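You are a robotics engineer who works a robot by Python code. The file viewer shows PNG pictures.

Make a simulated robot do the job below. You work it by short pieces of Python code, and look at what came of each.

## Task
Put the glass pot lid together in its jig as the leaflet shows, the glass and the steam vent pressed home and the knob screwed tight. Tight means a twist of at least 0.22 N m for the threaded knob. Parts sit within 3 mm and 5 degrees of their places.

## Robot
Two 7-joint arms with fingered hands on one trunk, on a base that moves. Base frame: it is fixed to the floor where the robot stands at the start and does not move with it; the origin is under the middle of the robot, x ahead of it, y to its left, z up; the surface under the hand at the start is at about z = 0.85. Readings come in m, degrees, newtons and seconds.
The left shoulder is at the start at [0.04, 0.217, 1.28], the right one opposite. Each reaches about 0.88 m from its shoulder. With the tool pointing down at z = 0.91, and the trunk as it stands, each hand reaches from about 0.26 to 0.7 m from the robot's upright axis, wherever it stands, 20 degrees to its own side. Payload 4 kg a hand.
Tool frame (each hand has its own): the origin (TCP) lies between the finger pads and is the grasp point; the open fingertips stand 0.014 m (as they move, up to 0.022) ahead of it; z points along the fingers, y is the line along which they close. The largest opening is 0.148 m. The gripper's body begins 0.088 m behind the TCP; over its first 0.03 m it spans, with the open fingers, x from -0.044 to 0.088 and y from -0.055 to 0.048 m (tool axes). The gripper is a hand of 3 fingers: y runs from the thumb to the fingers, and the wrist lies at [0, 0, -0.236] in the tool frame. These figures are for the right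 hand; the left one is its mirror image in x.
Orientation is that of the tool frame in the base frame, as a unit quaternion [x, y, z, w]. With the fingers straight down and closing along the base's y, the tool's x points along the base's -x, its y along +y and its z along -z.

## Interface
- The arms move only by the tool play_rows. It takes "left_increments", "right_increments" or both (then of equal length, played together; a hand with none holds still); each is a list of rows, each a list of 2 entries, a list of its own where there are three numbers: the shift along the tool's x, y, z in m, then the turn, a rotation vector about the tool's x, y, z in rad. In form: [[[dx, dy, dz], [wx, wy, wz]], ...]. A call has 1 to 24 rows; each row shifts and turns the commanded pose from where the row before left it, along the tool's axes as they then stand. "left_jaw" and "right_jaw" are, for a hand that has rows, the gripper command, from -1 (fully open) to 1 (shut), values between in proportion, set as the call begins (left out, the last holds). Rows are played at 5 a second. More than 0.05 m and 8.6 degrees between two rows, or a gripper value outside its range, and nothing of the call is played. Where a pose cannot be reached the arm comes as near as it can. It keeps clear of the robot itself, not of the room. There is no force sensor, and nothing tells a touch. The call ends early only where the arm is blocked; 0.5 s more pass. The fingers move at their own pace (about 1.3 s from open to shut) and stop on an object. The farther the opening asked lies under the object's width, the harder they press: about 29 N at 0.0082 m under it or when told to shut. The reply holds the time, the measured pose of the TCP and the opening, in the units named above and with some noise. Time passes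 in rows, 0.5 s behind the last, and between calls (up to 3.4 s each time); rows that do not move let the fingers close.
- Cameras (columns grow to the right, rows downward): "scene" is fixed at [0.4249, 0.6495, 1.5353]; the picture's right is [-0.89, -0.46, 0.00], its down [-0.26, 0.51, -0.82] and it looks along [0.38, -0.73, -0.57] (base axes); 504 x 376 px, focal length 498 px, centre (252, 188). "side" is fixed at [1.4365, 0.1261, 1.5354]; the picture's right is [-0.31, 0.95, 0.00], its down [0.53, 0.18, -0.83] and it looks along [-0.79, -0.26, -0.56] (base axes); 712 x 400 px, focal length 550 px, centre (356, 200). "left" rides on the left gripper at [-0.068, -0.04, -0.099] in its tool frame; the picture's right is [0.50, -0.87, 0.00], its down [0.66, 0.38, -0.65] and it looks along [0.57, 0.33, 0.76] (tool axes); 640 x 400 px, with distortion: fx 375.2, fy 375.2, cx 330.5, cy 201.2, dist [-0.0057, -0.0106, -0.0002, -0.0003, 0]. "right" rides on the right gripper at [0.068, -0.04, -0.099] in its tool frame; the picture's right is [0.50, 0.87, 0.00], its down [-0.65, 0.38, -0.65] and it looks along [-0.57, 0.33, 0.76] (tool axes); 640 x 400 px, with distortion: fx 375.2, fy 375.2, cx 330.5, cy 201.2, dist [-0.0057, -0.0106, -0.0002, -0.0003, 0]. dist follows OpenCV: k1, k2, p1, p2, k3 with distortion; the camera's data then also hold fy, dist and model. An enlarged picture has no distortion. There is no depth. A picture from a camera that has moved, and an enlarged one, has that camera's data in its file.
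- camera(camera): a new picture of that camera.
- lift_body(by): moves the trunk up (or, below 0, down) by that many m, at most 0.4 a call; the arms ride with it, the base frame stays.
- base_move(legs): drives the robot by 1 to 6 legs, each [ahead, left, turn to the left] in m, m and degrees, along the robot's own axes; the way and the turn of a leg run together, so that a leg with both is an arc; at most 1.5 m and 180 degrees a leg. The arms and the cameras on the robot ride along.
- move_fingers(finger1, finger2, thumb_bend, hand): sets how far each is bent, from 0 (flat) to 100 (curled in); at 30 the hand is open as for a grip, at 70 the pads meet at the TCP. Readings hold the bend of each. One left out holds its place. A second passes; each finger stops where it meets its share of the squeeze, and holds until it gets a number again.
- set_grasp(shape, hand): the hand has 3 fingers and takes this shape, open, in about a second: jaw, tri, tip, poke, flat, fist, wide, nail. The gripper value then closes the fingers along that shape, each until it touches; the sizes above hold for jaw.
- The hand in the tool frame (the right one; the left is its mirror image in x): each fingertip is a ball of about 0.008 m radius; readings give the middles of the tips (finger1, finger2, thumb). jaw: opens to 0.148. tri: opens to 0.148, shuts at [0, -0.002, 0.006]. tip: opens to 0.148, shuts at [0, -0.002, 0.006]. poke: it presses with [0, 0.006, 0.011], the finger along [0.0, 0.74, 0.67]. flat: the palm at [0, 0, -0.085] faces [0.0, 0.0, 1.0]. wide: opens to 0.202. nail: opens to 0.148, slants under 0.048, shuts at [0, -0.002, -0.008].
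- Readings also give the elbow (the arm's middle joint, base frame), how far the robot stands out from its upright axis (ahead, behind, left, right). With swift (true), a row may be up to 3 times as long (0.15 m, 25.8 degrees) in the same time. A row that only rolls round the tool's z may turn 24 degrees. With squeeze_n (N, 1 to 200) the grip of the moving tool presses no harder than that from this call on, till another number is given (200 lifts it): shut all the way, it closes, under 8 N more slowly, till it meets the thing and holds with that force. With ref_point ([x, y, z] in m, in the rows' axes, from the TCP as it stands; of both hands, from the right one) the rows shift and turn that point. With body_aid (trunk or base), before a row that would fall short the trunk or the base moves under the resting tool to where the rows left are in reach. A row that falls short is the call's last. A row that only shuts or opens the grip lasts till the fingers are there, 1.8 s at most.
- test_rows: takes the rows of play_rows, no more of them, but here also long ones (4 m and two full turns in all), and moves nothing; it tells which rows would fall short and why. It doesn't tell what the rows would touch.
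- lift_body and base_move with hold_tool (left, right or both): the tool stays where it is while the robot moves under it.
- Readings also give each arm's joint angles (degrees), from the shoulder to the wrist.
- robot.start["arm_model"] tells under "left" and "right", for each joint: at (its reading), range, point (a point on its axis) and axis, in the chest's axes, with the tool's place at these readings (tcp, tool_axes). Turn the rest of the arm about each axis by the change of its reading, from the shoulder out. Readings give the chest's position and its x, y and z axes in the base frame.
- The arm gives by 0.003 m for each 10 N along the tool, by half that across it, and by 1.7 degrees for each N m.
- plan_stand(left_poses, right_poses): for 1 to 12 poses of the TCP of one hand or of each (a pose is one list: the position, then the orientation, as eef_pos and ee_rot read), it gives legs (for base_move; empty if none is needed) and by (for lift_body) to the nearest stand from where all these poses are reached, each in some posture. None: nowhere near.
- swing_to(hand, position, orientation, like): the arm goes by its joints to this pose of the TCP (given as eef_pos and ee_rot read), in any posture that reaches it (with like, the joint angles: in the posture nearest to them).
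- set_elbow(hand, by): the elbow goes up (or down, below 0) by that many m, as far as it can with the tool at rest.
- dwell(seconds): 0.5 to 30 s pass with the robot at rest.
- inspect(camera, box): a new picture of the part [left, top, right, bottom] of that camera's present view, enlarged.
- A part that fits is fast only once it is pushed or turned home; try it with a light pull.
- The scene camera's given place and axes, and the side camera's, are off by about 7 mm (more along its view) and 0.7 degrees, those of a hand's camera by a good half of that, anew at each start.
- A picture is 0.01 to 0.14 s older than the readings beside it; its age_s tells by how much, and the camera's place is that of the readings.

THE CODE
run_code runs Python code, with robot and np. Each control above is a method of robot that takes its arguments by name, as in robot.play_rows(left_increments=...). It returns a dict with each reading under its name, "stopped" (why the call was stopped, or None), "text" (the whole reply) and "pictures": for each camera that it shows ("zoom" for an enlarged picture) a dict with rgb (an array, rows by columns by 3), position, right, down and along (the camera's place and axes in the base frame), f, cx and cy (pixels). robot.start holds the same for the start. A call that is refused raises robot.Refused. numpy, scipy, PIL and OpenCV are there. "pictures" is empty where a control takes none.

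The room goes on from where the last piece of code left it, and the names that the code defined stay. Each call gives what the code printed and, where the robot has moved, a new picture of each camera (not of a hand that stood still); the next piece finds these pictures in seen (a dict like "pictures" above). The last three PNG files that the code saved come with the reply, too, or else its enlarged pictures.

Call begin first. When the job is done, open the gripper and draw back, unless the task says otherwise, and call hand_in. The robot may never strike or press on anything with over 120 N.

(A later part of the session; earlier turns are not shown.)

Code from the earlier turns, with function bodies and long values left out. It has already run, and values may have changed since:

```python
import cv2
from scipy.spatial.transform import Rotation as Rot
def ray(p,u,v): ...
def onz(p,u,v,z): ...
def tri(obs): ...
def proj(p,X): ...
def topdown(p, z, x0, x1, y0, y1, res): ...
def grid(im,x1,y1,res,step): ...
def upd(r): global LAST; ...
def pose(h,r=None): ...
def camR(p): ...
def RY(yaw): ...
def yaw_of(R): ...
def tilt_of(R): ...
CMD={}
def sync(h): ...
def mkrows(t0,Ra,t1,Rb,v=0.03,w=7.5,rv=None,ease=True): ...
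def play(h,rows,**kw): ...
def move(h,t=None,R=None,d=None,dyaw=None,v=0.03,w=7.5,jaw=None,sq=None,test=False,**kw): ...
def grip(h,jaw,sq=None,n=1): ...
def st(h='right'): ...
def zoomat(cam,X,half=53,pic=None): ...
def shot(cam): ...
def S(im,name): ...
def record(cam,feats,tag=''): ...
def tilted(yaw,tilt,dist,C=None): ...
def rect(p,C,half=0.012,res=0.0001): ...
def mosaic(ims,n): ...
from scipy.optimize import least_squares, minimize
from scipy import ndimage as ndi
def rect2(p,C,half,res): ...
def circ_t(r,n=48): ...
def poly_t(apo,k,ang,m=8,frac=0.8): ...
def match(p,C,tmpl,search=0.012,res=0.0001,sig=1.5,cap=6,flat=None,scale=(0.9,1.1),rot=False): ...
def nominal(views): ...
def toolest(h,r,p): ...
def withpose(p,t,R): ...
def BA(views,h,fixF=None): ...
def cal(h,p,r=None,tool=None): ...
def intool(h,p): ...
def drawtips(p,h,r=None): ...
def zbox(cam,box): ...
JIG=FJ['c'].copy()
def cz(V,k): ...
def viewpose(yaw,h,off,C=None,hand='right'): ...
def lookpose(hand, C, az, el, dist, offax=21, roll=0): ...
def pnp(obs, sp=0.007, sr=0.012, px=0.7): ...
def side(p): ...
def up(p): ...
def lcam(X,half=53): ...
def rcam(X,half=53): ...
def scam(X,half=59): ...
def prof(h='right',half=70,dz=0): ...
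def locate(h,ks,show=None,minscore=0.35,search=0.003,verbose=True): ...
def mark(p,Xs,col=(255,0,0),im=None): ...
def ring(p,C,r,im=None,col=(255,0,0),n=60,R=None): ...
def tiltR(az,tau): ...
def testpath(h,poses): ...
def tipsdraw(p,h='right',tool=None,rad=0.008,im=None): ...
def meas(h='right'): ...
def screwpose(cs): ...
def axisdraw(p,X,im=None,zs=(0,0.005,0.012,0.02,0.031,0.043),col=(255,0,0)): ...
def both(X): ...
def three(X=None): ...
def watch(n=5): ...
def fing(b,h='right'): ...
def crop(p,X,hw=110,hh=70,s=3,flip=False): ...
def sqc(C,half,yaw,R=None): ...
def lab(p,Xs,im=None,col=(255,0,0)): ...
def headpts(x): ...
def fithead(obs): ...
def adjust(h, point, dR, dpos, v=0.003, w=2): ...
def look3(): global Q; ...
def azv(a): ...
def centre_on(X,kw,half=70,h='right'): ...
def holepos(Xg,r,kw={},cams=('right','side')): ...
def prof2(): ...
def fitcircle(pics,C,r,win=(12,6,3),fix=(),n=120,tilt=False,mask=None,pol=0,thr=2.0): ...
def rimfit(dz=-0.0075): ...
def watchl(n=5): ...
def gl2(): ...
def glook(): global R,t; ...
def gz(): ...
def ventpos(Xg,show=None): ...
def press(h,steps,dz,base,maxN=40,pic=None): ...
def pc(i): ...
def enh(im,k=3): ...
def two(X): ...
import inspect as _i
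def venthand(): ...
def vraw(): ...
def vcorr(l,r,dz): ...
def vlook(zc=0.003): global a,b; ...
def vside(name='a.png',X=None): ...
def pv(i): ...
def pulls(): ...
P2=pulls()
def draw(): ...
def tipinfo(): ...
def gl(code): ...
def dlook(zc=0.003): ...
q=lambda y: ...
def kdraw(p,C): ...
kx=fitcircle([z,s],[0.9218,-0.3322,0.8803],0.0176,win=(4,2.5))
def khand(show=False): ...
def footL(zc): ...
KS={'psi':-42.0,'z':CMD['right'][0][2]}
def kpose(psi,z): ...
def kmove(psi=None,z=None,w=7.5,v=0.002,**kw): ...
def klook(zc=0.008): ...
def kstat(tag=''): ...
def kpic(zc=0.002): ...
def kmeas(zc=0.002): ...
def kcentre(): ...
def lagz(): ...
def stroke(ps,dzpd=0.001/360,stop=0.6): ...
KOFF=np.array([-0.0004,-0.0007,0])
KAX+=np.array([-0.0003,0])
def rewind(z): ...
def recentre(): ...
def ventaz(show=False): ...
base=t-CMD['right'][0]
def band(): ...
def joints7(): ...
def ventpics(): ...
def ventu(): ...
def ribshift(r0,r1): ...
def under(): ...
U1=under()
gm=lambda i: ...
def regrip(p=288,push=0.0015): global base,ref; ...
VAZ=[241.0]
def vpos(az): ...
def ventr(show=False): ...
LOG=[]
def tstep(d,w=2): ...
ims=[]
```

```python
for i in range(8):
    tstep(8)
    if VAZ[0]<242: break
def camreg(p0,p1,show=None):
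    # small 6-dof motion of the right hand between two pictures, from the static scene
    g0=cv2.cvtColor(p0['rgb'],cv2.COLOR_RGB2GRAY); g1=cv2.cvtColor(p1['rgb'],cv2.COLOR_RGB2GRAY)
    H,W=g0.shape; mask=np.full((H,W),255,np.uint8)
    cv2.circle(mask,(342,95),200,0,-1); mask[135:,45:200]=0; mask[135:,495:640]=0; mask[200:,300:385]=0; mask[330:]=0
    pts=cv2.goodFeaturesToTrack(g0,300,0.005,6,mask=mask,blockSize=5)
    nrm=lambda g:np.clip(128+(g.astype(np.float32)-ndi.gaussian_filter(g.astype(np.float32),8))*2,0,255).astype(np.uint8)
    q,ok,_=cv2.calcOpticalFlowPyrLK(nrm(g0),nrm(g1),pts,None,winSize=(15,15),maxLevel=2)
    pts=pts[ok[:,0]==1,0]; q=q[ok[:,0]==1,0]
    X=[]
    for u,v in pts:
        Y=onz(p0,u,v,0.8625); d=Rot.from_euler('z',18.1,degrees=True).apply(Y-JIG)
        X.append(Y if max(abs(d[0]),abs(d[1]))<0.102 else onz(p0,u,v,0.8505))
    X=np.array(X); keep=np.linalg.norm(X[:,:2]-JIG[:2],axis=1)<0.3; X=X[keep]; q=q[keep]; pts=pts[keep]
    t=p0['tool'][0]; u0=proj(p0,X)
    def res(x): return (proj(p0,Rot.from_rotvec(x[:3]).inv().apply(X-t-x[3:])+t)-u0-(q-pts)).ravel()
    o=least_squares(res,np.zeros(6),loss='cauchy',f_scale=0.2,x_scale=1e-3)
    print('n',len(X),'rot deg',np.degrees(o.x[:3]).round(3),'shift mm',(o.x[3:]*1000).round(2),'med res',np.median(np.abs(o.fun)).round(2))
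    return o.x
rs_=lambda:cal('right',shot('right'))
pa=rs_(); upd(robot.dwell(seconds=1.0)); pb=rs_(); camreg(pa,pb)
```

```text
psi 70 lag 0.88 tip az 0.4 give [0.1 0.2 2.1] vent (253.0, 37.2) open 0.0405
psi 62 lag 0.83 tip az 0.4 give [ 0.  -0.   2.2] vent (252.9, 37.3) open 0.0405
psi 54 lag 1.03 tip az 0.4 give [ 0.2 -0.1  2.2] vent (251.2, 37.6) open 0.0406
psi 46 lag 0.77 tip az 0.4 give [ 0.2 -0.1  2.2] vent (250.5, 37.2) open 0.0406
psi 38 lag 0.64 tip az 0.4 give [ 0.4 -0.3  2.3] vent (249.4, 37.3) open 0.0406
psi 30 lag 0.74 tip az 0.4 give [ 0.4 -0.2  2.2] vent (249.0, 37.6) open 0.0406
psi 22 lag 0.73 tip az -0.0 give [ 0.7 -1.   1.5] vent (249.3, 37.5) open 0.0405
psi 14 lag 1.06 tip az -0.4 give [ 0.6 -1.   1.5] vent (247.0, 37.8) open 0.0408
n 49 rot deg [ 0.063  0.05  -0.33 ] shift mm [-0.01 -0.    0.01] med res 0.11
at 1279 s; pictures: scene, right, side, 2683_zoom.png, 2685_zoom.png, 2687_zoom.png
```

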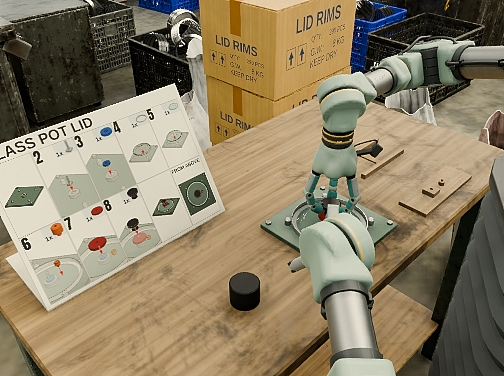

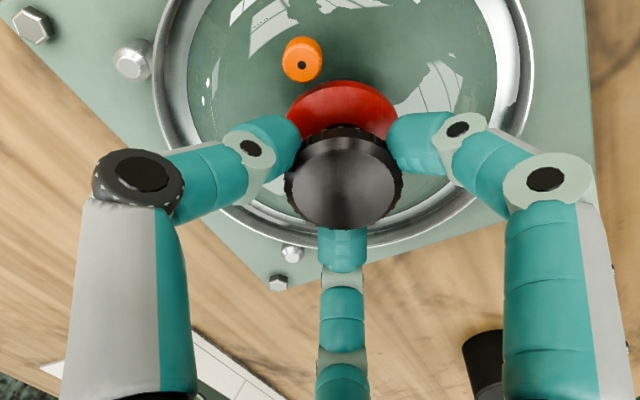

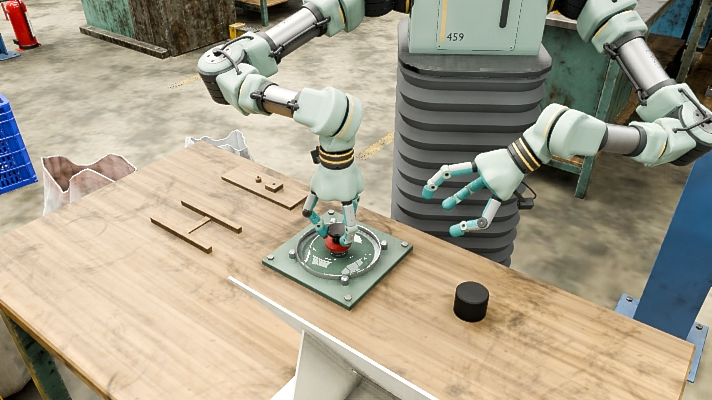

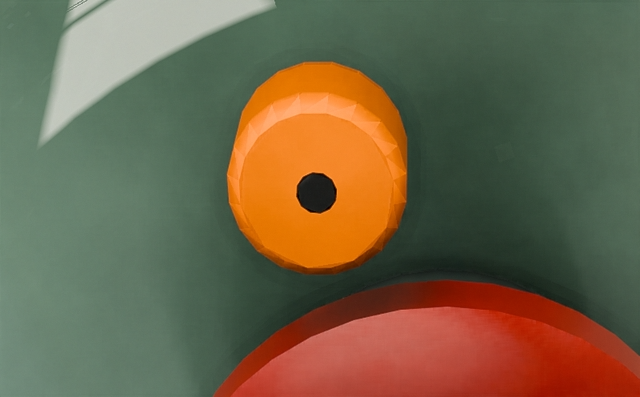

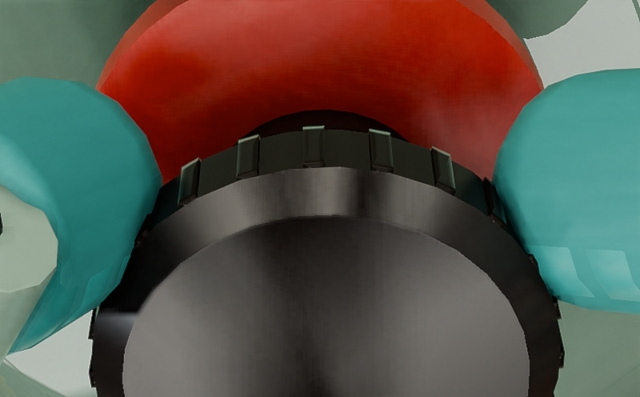

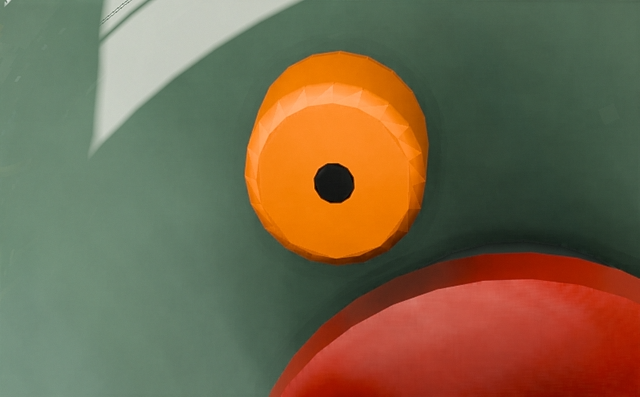

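```python
print('lag now',lagz())
upd(robot.dwell(seconds=2.0)); pc=rs_(); print('2 s more'); camreg(pb,pc); print(lagz())
kmove(z=KS['z']+0.002); upd(robot.dwell(seconds=1.0)); pd_=rs_(); print('push off'); camreg(pc,pd_); print(lagz())
grip('right',0.12,200); upd(robot.dwell(seconds=1.0)); pe=rs_(); print('opened'); camreg(pd_,pe); print(lagz(), ventr())
print('total'); camreg(pa,pe)
# free-air comparison
kmove(38,w=4)
for i in range(3):
    kmove(KS['psi']-8,w=2); l0=lagz(); f0=rs_(); upd(robot.dwell(seconds=1.0)); f1=rs_(); print('free step',KS['psi'],round(l0,2),round(lagz(),2)); camreg(f0,f1)
print('free at same psi vs loaded'); camreg(pa,f0); camreg(pe,f1)
```

```text
lag now 1.060505988428115
2 s more
n 37 rot deg [ 0.046 -0.04  -0.206] shift mm [-0.3  -0.18 -0.02] med res 0.07
0.818367797509186
push off
n 48 rot deg [-0.003 -0.02  -0.12 ] shift mm [-0.09 -0.13  0.12] med res 0.08
0.7047584849693002
opened
n 49 rot deg [-0.021 -0.008 -0.373] shift mm [-0.02  0.16  0.37] med res 0.08
0.3637569495737512 (247.3, 37.2)
total
n 49 rot deg [ 0.025  0.024 -1.117] shift mm [-0.38  0.03  0.61] med res 0.18
free step 30 0.27 0.27
n 54 rot deg [-0.032  0.013 -0.33 ] shift mm [-0.07  0.25 -0.06] med res 0.19
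free step 22 0.26 0.26
n 84 rot deg [ 0.082  0.042 -0.108] shift mm [-0.02 -0.39 -0.05] med res 0.17
free step 14 0.14 0.14
n 70 rot deg [ 0.026 -0.038  0.064] shift mm [0.08 0.03 0.34] med res 0.09
free at same psi vs loaded
n 49 rot deg [ 0.17   0.045 -1.324] shift mm [ 0.19 -1.23  0.27] med res 0.17
n 57 rot deg [0.193 0.485 0.022] shift mm [ 0.46 -1.24  1.1 ] med res 0.3
at 1293 s; pictures: scene, right, side, 2701_zoom.png
```

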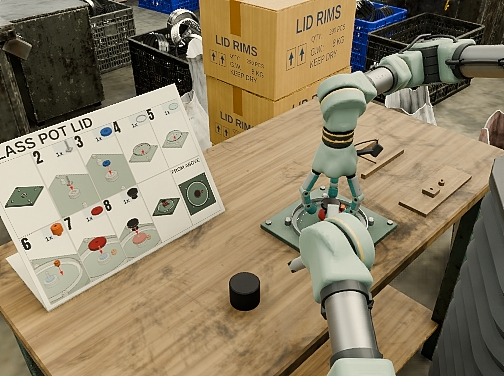

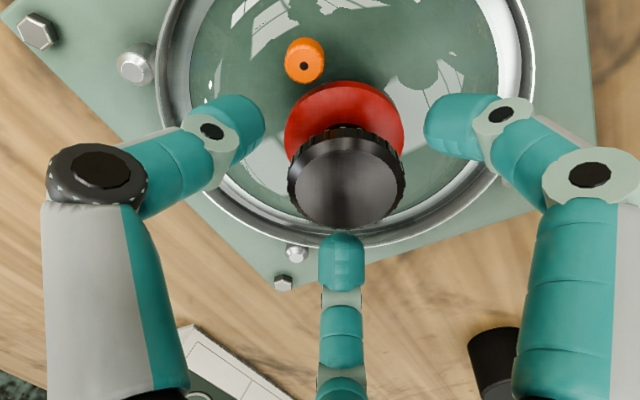

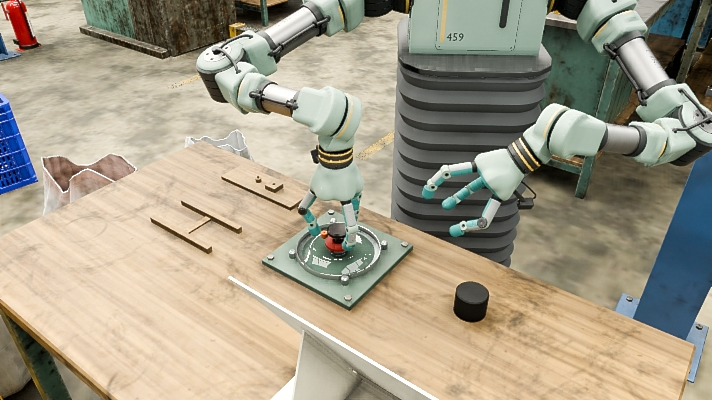

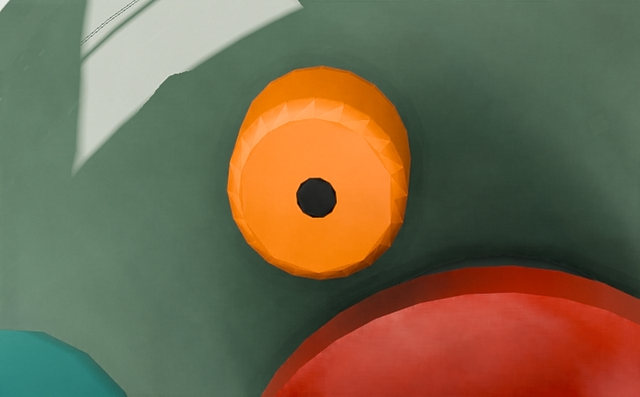

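```python
regrip(74,push=0.0015)
ims=[]; VAZ[0]=247; print(ventr())
for i in range(7):
    tstep(8)
    if VAZ[0]<241.0 or LOG[-1][1]>1.7: break
pa=rs_()
S(mosaic([np.clip((enh(i_,1.5)[40:260]/255.)**0.6*255,0,255).astype(np.uint8) for i_ in ims[-8:]],2),'a.png')
```

```text
circle [ 0.67   -0.1714  0.9254  0.0179] tilt [0. 0.] n 49 med res 0.62
  knob top in tool [ 5.09 -4.12 -9.8 ] base [ 2.63 -6.01  9.79]
circle [ 0.6693 -0.1767  0.9332  0.0179] tilt [0. 0.] n 107 med res 0.37
  knob top in tool [  5.58  -2.85 -10.83] base [ 1.27 -6.14 10.83]
base [ 0.0937 -1.8363  7.1201]
free psi 74 zc 0.9153 z 0.9229 give [-0.3 -0.1  0.4] rot [0.02 0.16 0.31] tipz [5.4 4.8 5.1] tip az -0.1 open 0.0657
grip psi 74 zc 0.9133 z 0.9227 give [-1.1  3.   2.2] rot [-0.05  0.25  0.31] tipz [2.4 4.6 3.3] tip az 0.3 open 0.0414
push psi 74 zc 0.9118 z 0.9227 give [-1.   3.   3.7] rot [-0.05  0.25  0.31] tipz [2.4 4.6 3.3] tip az 0.3 open 0.0416
(247.4, 37.4)
psi 66 lag 0.84 tip az -3.4 give [-1.1  3.3  3.9] vent (247.6, 37.4) open 0.0416
psi 58 lag 1.08 tip az -2.8 give [-1.7  1.5  4.2] vent (247.4, 37.7) open 0.0416
psi 50 lag 1.44 tip az -2.9 give [-2.2  1.4  4.4] vent (246.2, 37.6) open 0.0421
psi 42 lag 1.18 tip az -1.4 give [-2.4  1.7  4.3] vent (245.7, 37.4) open 0.0421
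psi 34 lag 0.91 tip az -2.8 give [-2.2  1.8  4.5] vent (246.4, 37.5) open 0.0415
psi 26 lag 0.93 tip az -7.1 give [-1.9  2.2  4.3] vent (245.4, 37.0) open 0.0414
psi 18 lag 0.76 tip az -5.4 give [-2.8  1.4  4.4] vent (243.5, 37.2) open 0.0428
at 1312 s; pictures: scene, right, side, a.png
```

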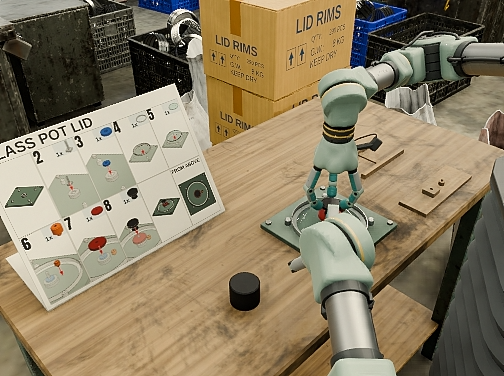

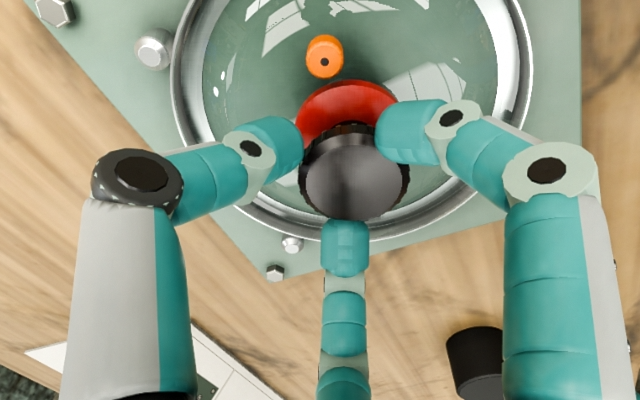

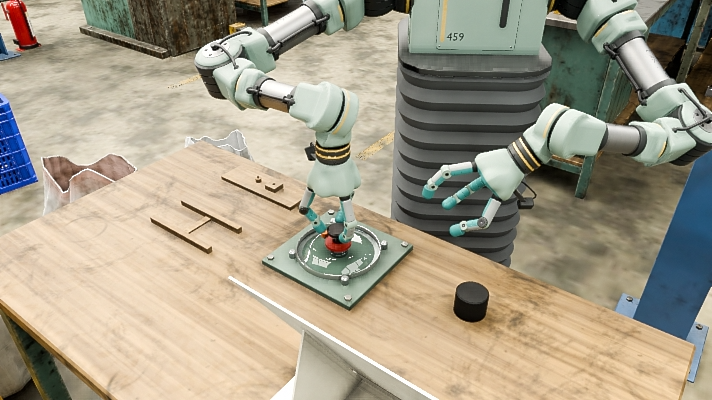

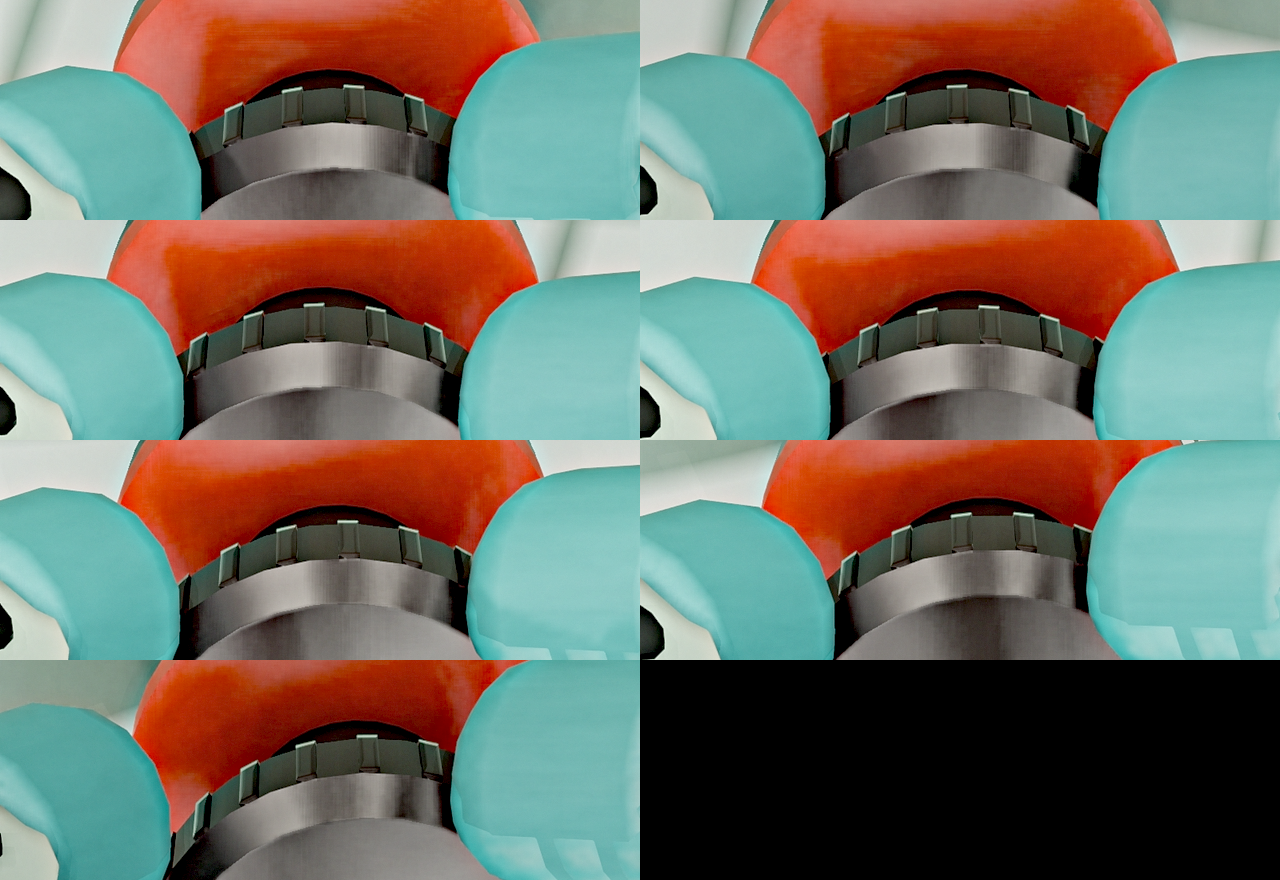

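```python
grip('right',0.10,200)
kmove(z=KS['z']+0.012,v=0.004); upd(robot.dwell(seconds=0.5)); kstat(); print(KAX)
print(ventr())
U2=under()
S(mosaic([gm(U1['rgb']),gm(U2['rgb']),P2[0],scam(JIG+[0,-0.02,0],59)['rgb']],2),'a.png')
```

```text
psi 18 zc 0.9237 z 0.931 give [-0.3  1.3  0.2] rot [-0.13  0.1   0.19] tipz [6.6 5.8 6.6] tip az 0.4 open 0.0662
[ 0.6687 -0.1687]
(244.7, 36.5)
at 1317 s; pictures: scene, right, side, a.png
```

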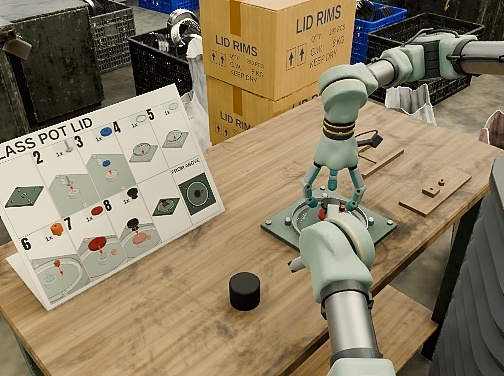

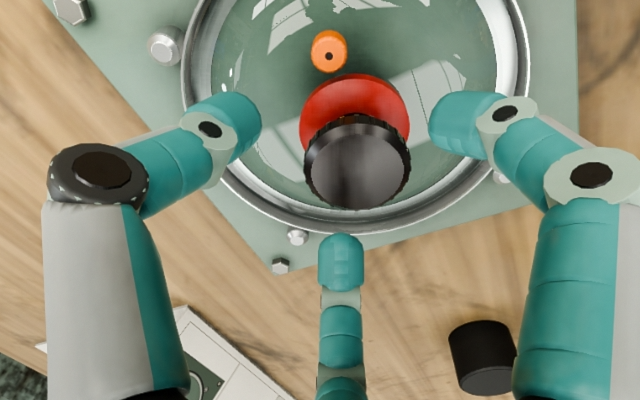

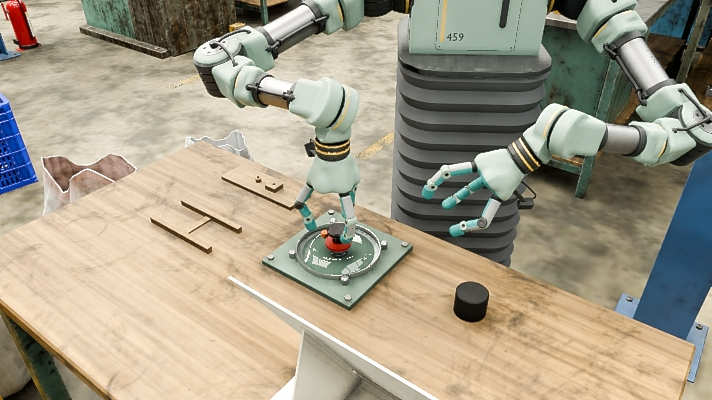

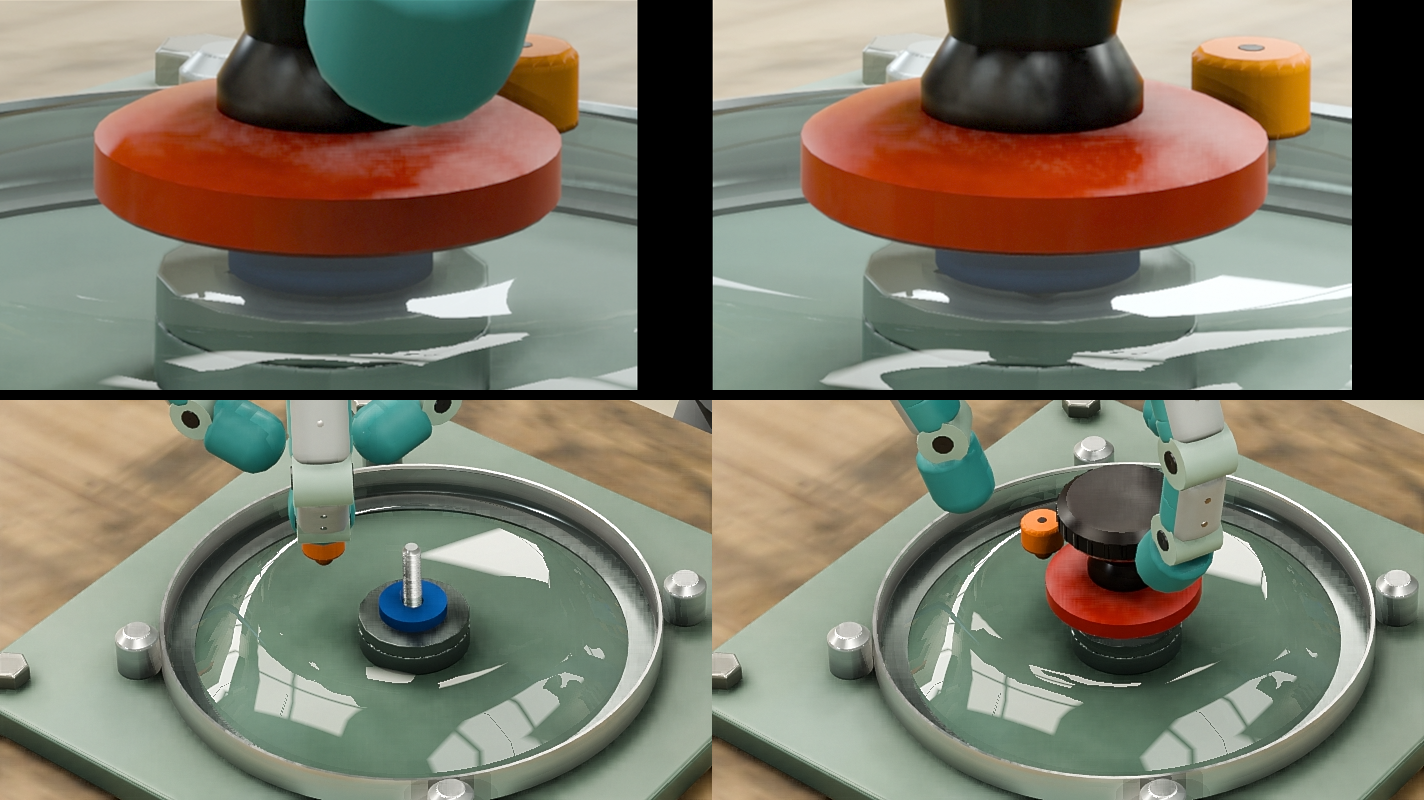

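```python
KTOP=np.array([0.6656,-0.1641,0.9202])
def recentre2():
    for it in range(2):
        t,R=meas('right'); z=rcam(KTOP,110); t,R=z['tool']
        k=fitcircle([z],KTOP,kx[3],win=(8,4,2.5),fix=(2,3)); assert np.linalg.norm(k[:2]-KTOP[:2])<0.002
        e=k[:3]-t; print('e',e*1000)
        KAX[:]=KAX+0.9*(e-R.apply(KOFF))[:2]
        kmove(z=KS['z']+0.9*(e[2]-0.003),v=0.003)
    z=rcam(KTOP,110); return ring(z,KTOP,kx[3],tipsdraw(z))
KAX[:]=[0.6673,-0.1635]
kmove(68,w=8); kmove(60,w=4)
im=recentre2()
t,R=meas('right'); base=t-CMD['right'][0]; kstat('free')
S(mosaic([im,klook(0.012)],1),'a.png')
```

```text
circle [ 0.6643 -0.1638  0.9202  0.0179] tilt [0. 0.] n 115 med res 0.67
e [ -1.5299   1.5521 -10.9127]
circle [ 0.665  -0.1644  0.9202  0.0179] tilt [0. 0.] n 111 med res 0.65
e [1.1872 0.3058 1.3033]
free psi 60 zc 0.9096 z 0.9175 give [0.3 0.1 0.6] rot [0.03 0.41 0.  ] tipz [6.6 5.8 6.6] tip az 0.4 open 0.0662
at 1323 s; pictures: scene, right, side, a.png
```

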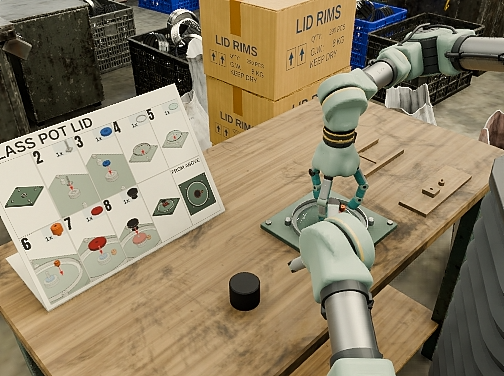

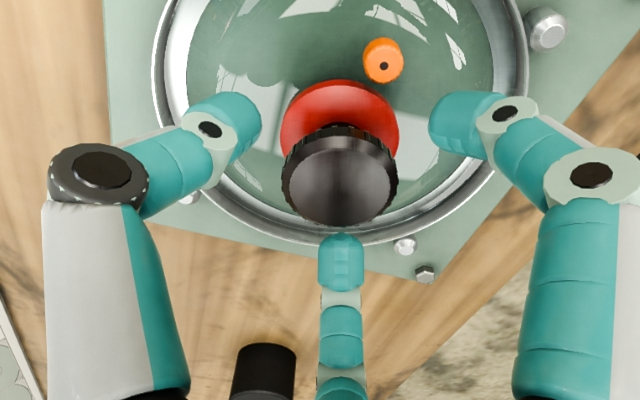

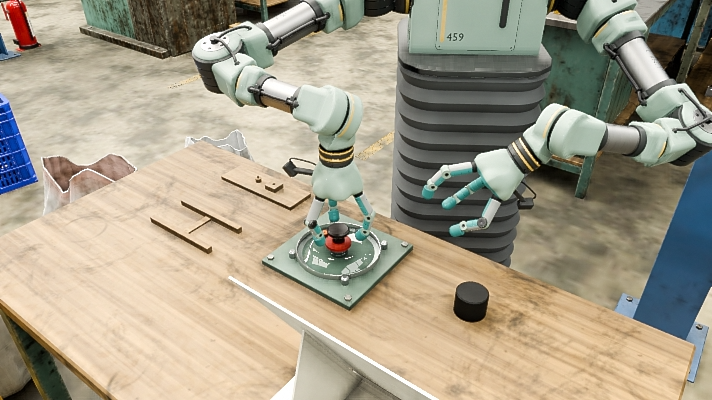

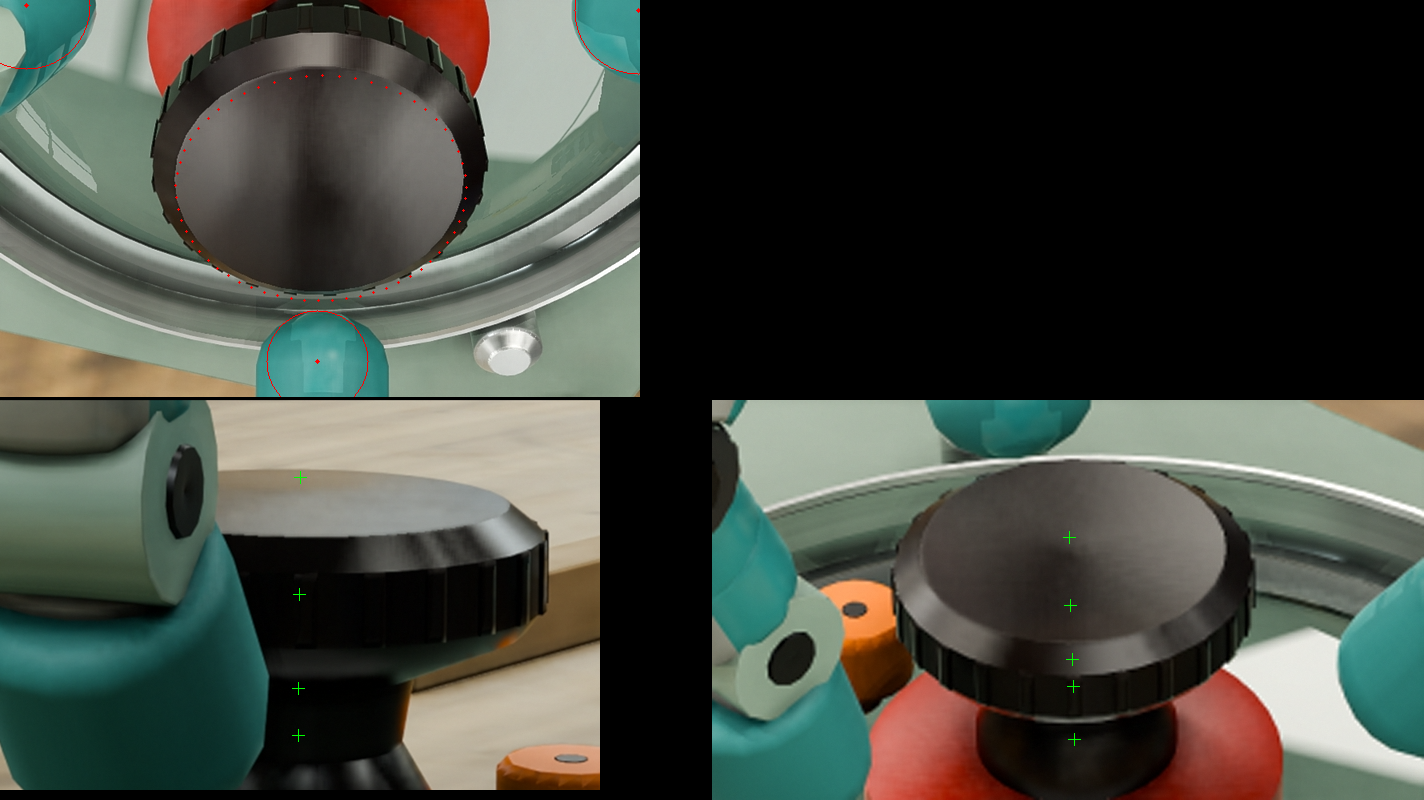

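```python
grip('right',0.44,200); kmove(z=KS['z']-0.0025); grip('right',0.53,200); kstat('grip')
ims=[band()]; VAZ[0]=245; print(ventr())
for i in range(4):
    tstep(8)
    if VAZ[0]<241.5 or LOG[-1][1]>1.7: break
pa=rs_(); upd(robot.dwell(seconds=1.0)); pb=rs_(); print('1 s later'); camreg(pa,pb)
grip('right',0.12,200); upd(robot.dwell(seconds=1.0)); pe=rs_(); print('opened'); camreg(pb,pe); print('total'); camreg(pa,pe); print(lagz(),ventr())
S(mosaic([np.clip((enh(i_,1.5)[40:260]/255.)**0.6*255,0,255).astype(np.uint8) for i_ in ims[-8:]],2),'a.png')
```

```text
grip psi 60 zc 0.9071 z 0.9148 give [0.2 1.3 0.4] rot [0.2  0.11 0.1 ] tipz [4.5 4.1 4.4] tip az -0.3 open 0.0429
(245.0, 36.8)
psi 52 lag 0.46 tip az -3.4 give [ 1.7  2.1 -0.4] vent (246.0, 37.0) open 0.0424
psi 44 lag 1.18 tip az -2.0 give [ 1.6  1.8 -0.3] vent (240.1, 37.7) open 0.0424
1 s later
n 30 rot deg [ 0.011  0.018 -0.443] shift mm [-0.12 -0.5   0.07] med res 0.13
opened
n 33 rot deg [-0.012  0.195 -0.786] shift mm [ 0.22 -0.92  0.17] med res 0.14
total
n 29 rot deg [-0.016  0.299 -1.115] shift mm [ 0.56 -1.55  0.36] med res 0.19
0.15588322385041267 (242.0, 37.4)
at 1332 s; pictures: scene, right, side, a.png
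```

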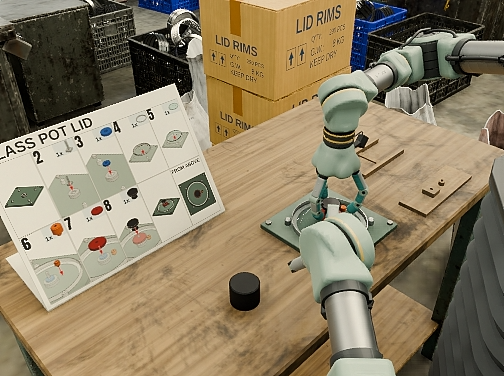

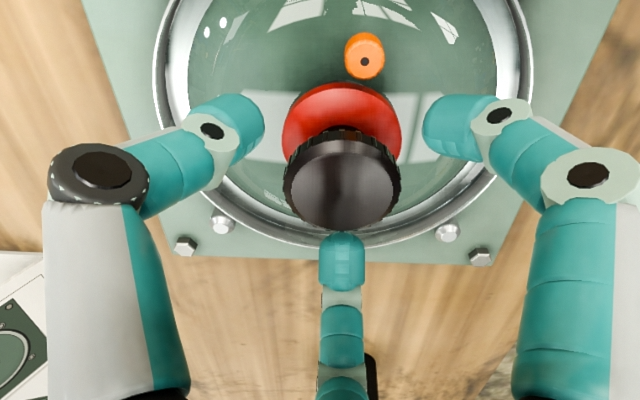

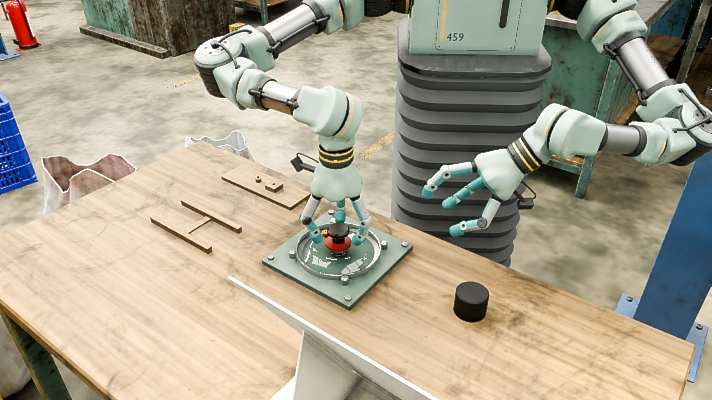

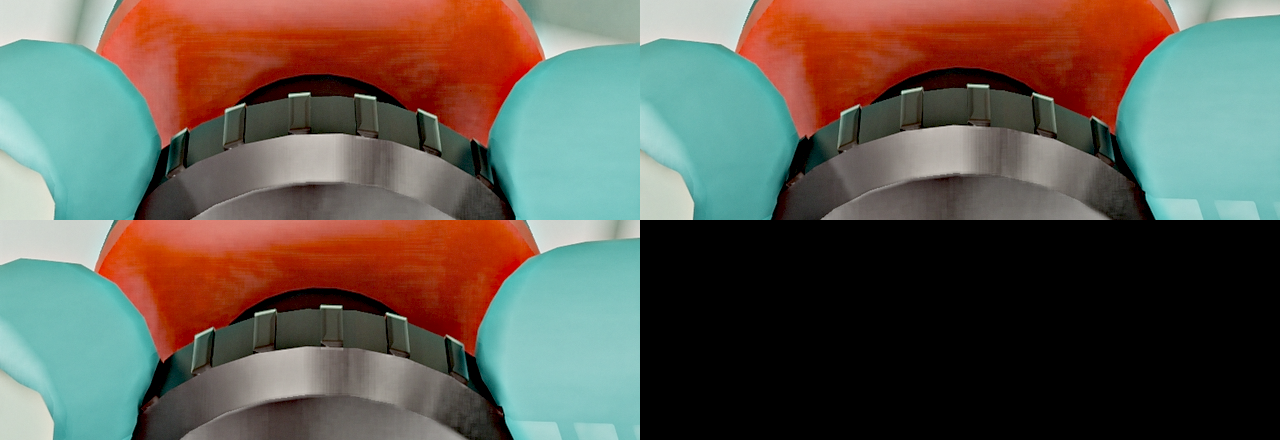

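```python
kmove(z=KS['z']+0.0025); kmove(KS['psi']+3,w=2); upd(robot.dwell(seconds=0.5))
t,R=meas('right'); base=t-CMD['right'][0]; kstat('free')
grip('right',0.44,200); kmove(z=KS['z']-0.002); grip('right',0.53,200); kstat('grip')
def vent2():
    v=[ventr() for _ in range(1)]; return v
ims=[band()]; print(ventr())
for i in range(7):
    tstep(-2.5,w=1.25)
    if VAZ[0]>250.5: break
S(mosaic([np.clip((enh(i_,1.5)[40:260]/255.)**0.6*255,0,255).astype(np.uint8) for i_ in ims[-8:]],2),'a.png')
```

```text
free psi 47 zc 0.9096 z 0.9169 give [-0.1  0.3  0.2] rot [ 0.21  0.09 -0.08] tipz [4.4 4.7 5.6] tip az -0.1 open 0.065
grip psi 47 zc 0.9076 z 0.9145 give [-0.3  0.9 -0.2] rot [ 0.21  0.09 -0.08] tipz [3.6 5.  5.2] tip az -0.3 open 0.041
(242.3, 38.3)
psi 49.5 lag -0.06 tip az 0.3 give [-0.3  0.7 -0.2] vent (244.3, 38.1) open 0.0409
psi 52.0 lag -0.05 tip az 0.3 give [-0.1  1.1 -0.2] vent (246.0, 37.6) open 0.0409
psi 54.5 lag -0.14 tip az 1.3 give [-0.1  0.7 -0.2] vent (248.1, 37.1) open 0.0409
psi 57.0 lag -0.03 tip az 2.0 give [-0.5  0.8 -0.1] vent (249.2, 37.2) open 0.0412
psi 59.5 lag -0.27 tip az 2.5 give [-0.6  0.7 -0.1] vent (250.5, 37.6) open 0.0412
at 1342 s; pictures: scene, right, side, a.png
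```

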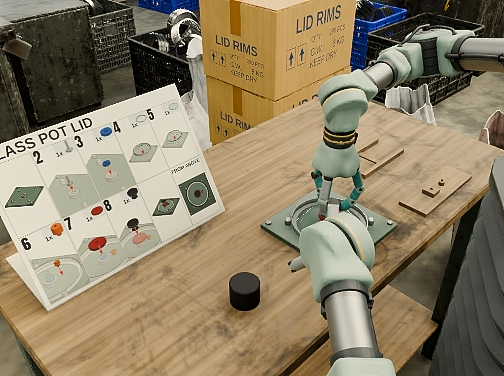

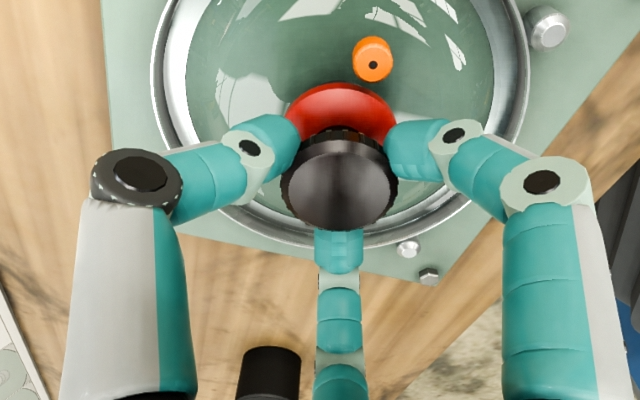

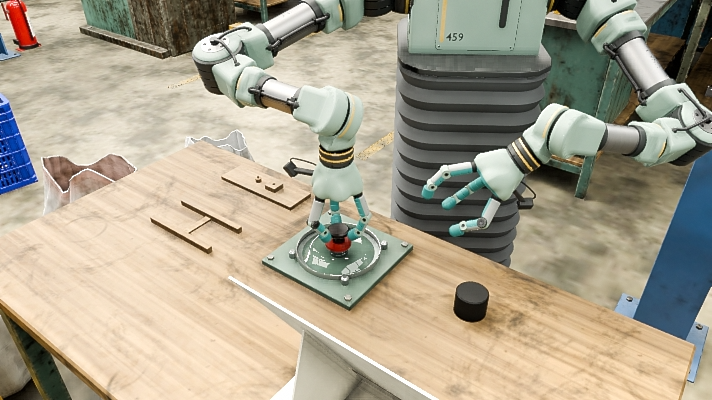

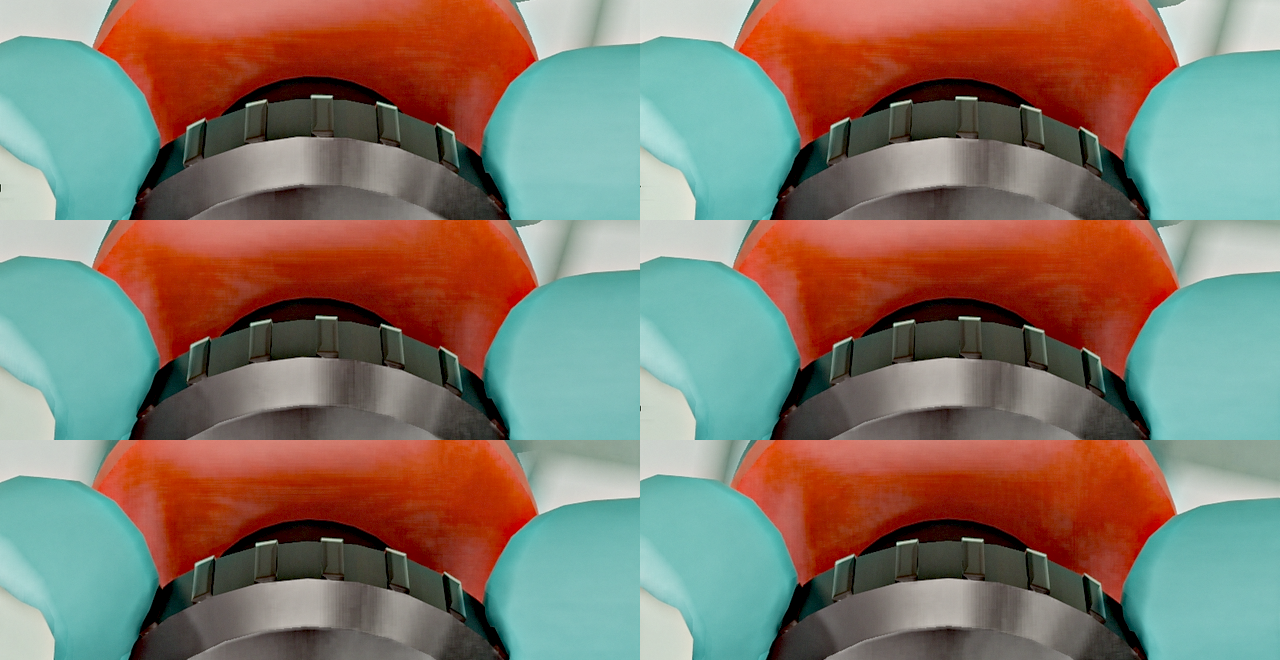

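```python
tstep(-1.5,w=0.75)
grip('right',0.10,200)
kmove(z=KS['z']+0.07,v=0.008); upd(robot.dwell(seconds=0.5))
move('right',d=[-0.03,-0.06,0.03],v=0.02)
va=ventaz()
s=scam(JIG+[0,0,0.005],70)
print('rim'); rimfit=fitcircle([s],[0.6658,-0.1644,0.8746],0.0805,win=(5,2.5),fix=(2,))
s2=scam(KTOP,25); k=fitcircle([s2],KTOP,kx[3],win=(10,5,2.5),fix=(3,),tilt=False)
U3=under()
S(mosaic([s['rgb'],va,gm(U3['rgb']),crop(lcam(JIG+[0,0,0.015],120),JIG+[0,0,0.015],320,195,1,flip=True)['rgb']],2),'a.png')
```

```text
psi 61.0 lag -0.17 tip az 2.2 give [-0.6  0.7 -0.1] vent (251.9, 37.7) open 0.0412
  vent [ 0.6544 -0.1994  0.8921] az 251.9 r 36.9
rim
circle [ 0.666  -0.1649  0.8746  0.079 ] tilt [0. 0.] n 111 med res 0.39
circle [ 0.6632 -0.1649  0.9178  0.0179] tilt [0. 0.] n 105 med res 0.44
at 1348 s; pictures: scene, right, side, a.png
```

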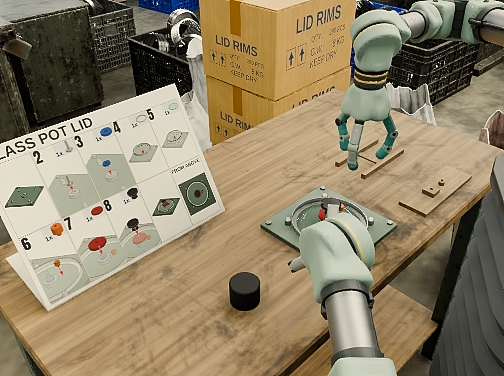

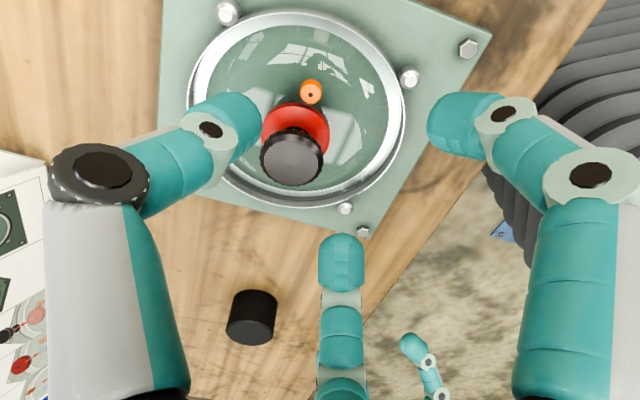

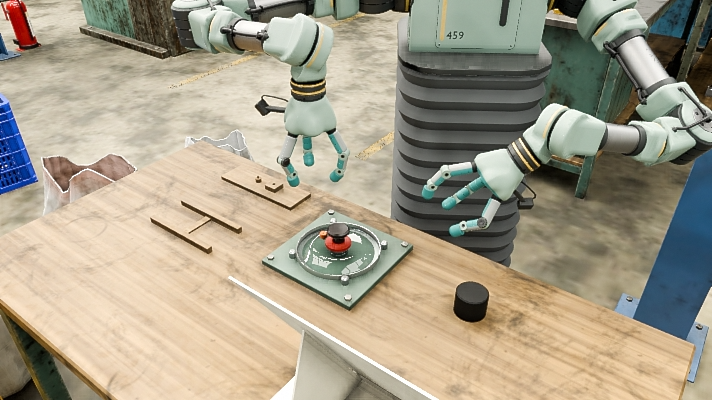

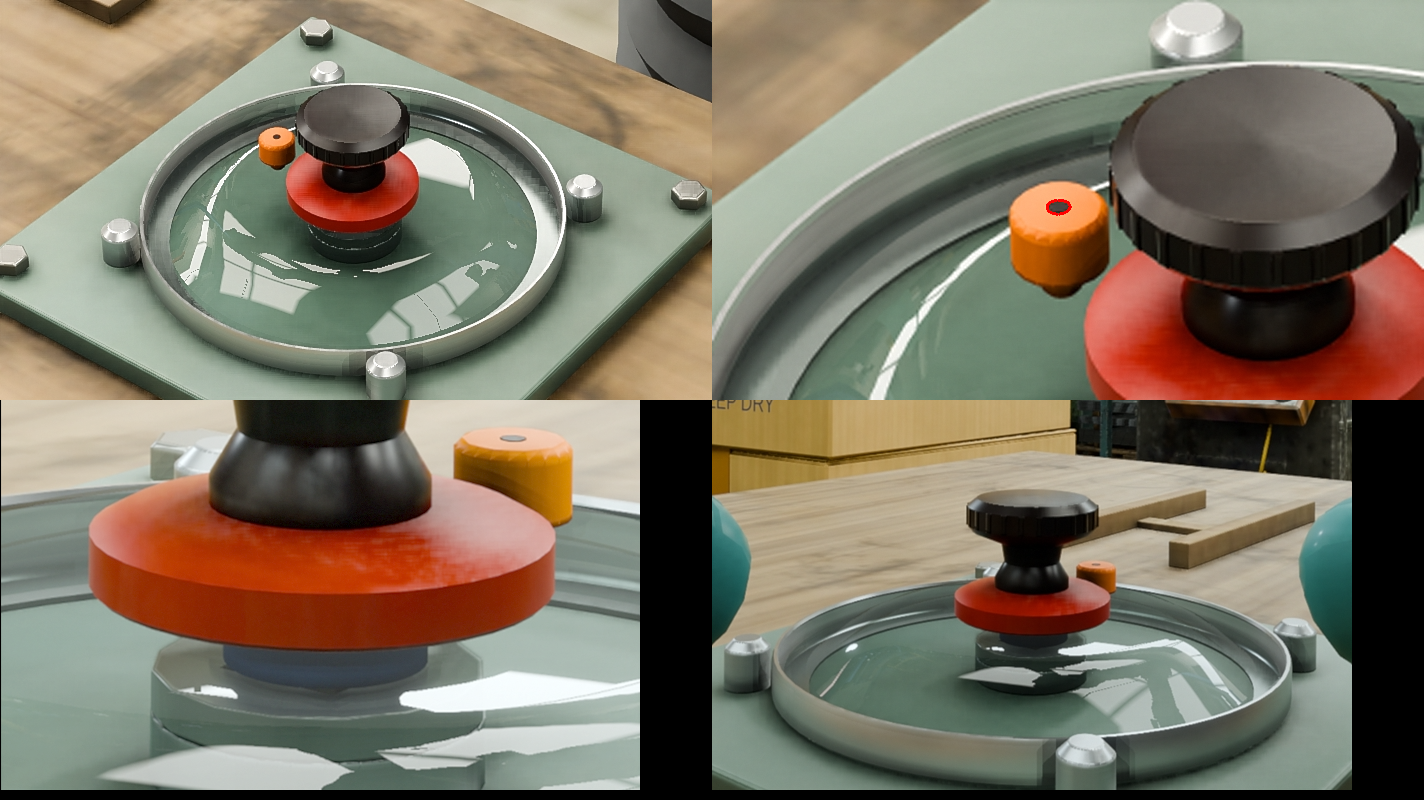

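```python
sync('right'); sync('left')
move('right',t=[0.56,-0.33,1.07],v=0.025); grip('right',-1,200)
move('left',d=[-0.04,0.06,0.10],v=0.02); grip('left',-1)
upd(robot.dwell(seconds=3))
st('right'); st('left')
va=ventaz()
sc=robot.inspect(camera='scene',box=[250,165,410,285])['pictures']['zoom']
S(mosaic([scam(JIG+[0,0,0.005],80)['rgb'],sc['rgb']],2),'a.png')
```

```text
right pos [ 0.5606 -0.3278  1.0722] yaw 61.2 tilt [-0.16  0.04] meas-cmd mm [0.6 2.2 2.2] rot [-0. -0. -0.] open 0.1461 J [82.1, 88.7, -73.1, 136.4, -123.8, 118.7, 51.6] clk 1358.1
left pos [0.5646 0.0845 1.0644] yaw 150.9 tilt [ 13.82 -40.9 ] meas-cmd mm [ 0.7  1.2 -1.4] rot [0. 0. 0.] open 0.1476 J [59.7, 40.2, -61.0, 127.3, -117.7, 72.2, 92.8] clk 1358.1
  vent [ 0.6544 -0.1994  0.8921] az 251.9 r 36.9
at 1358 s; pictures: scene, right, left, side, a.png
```

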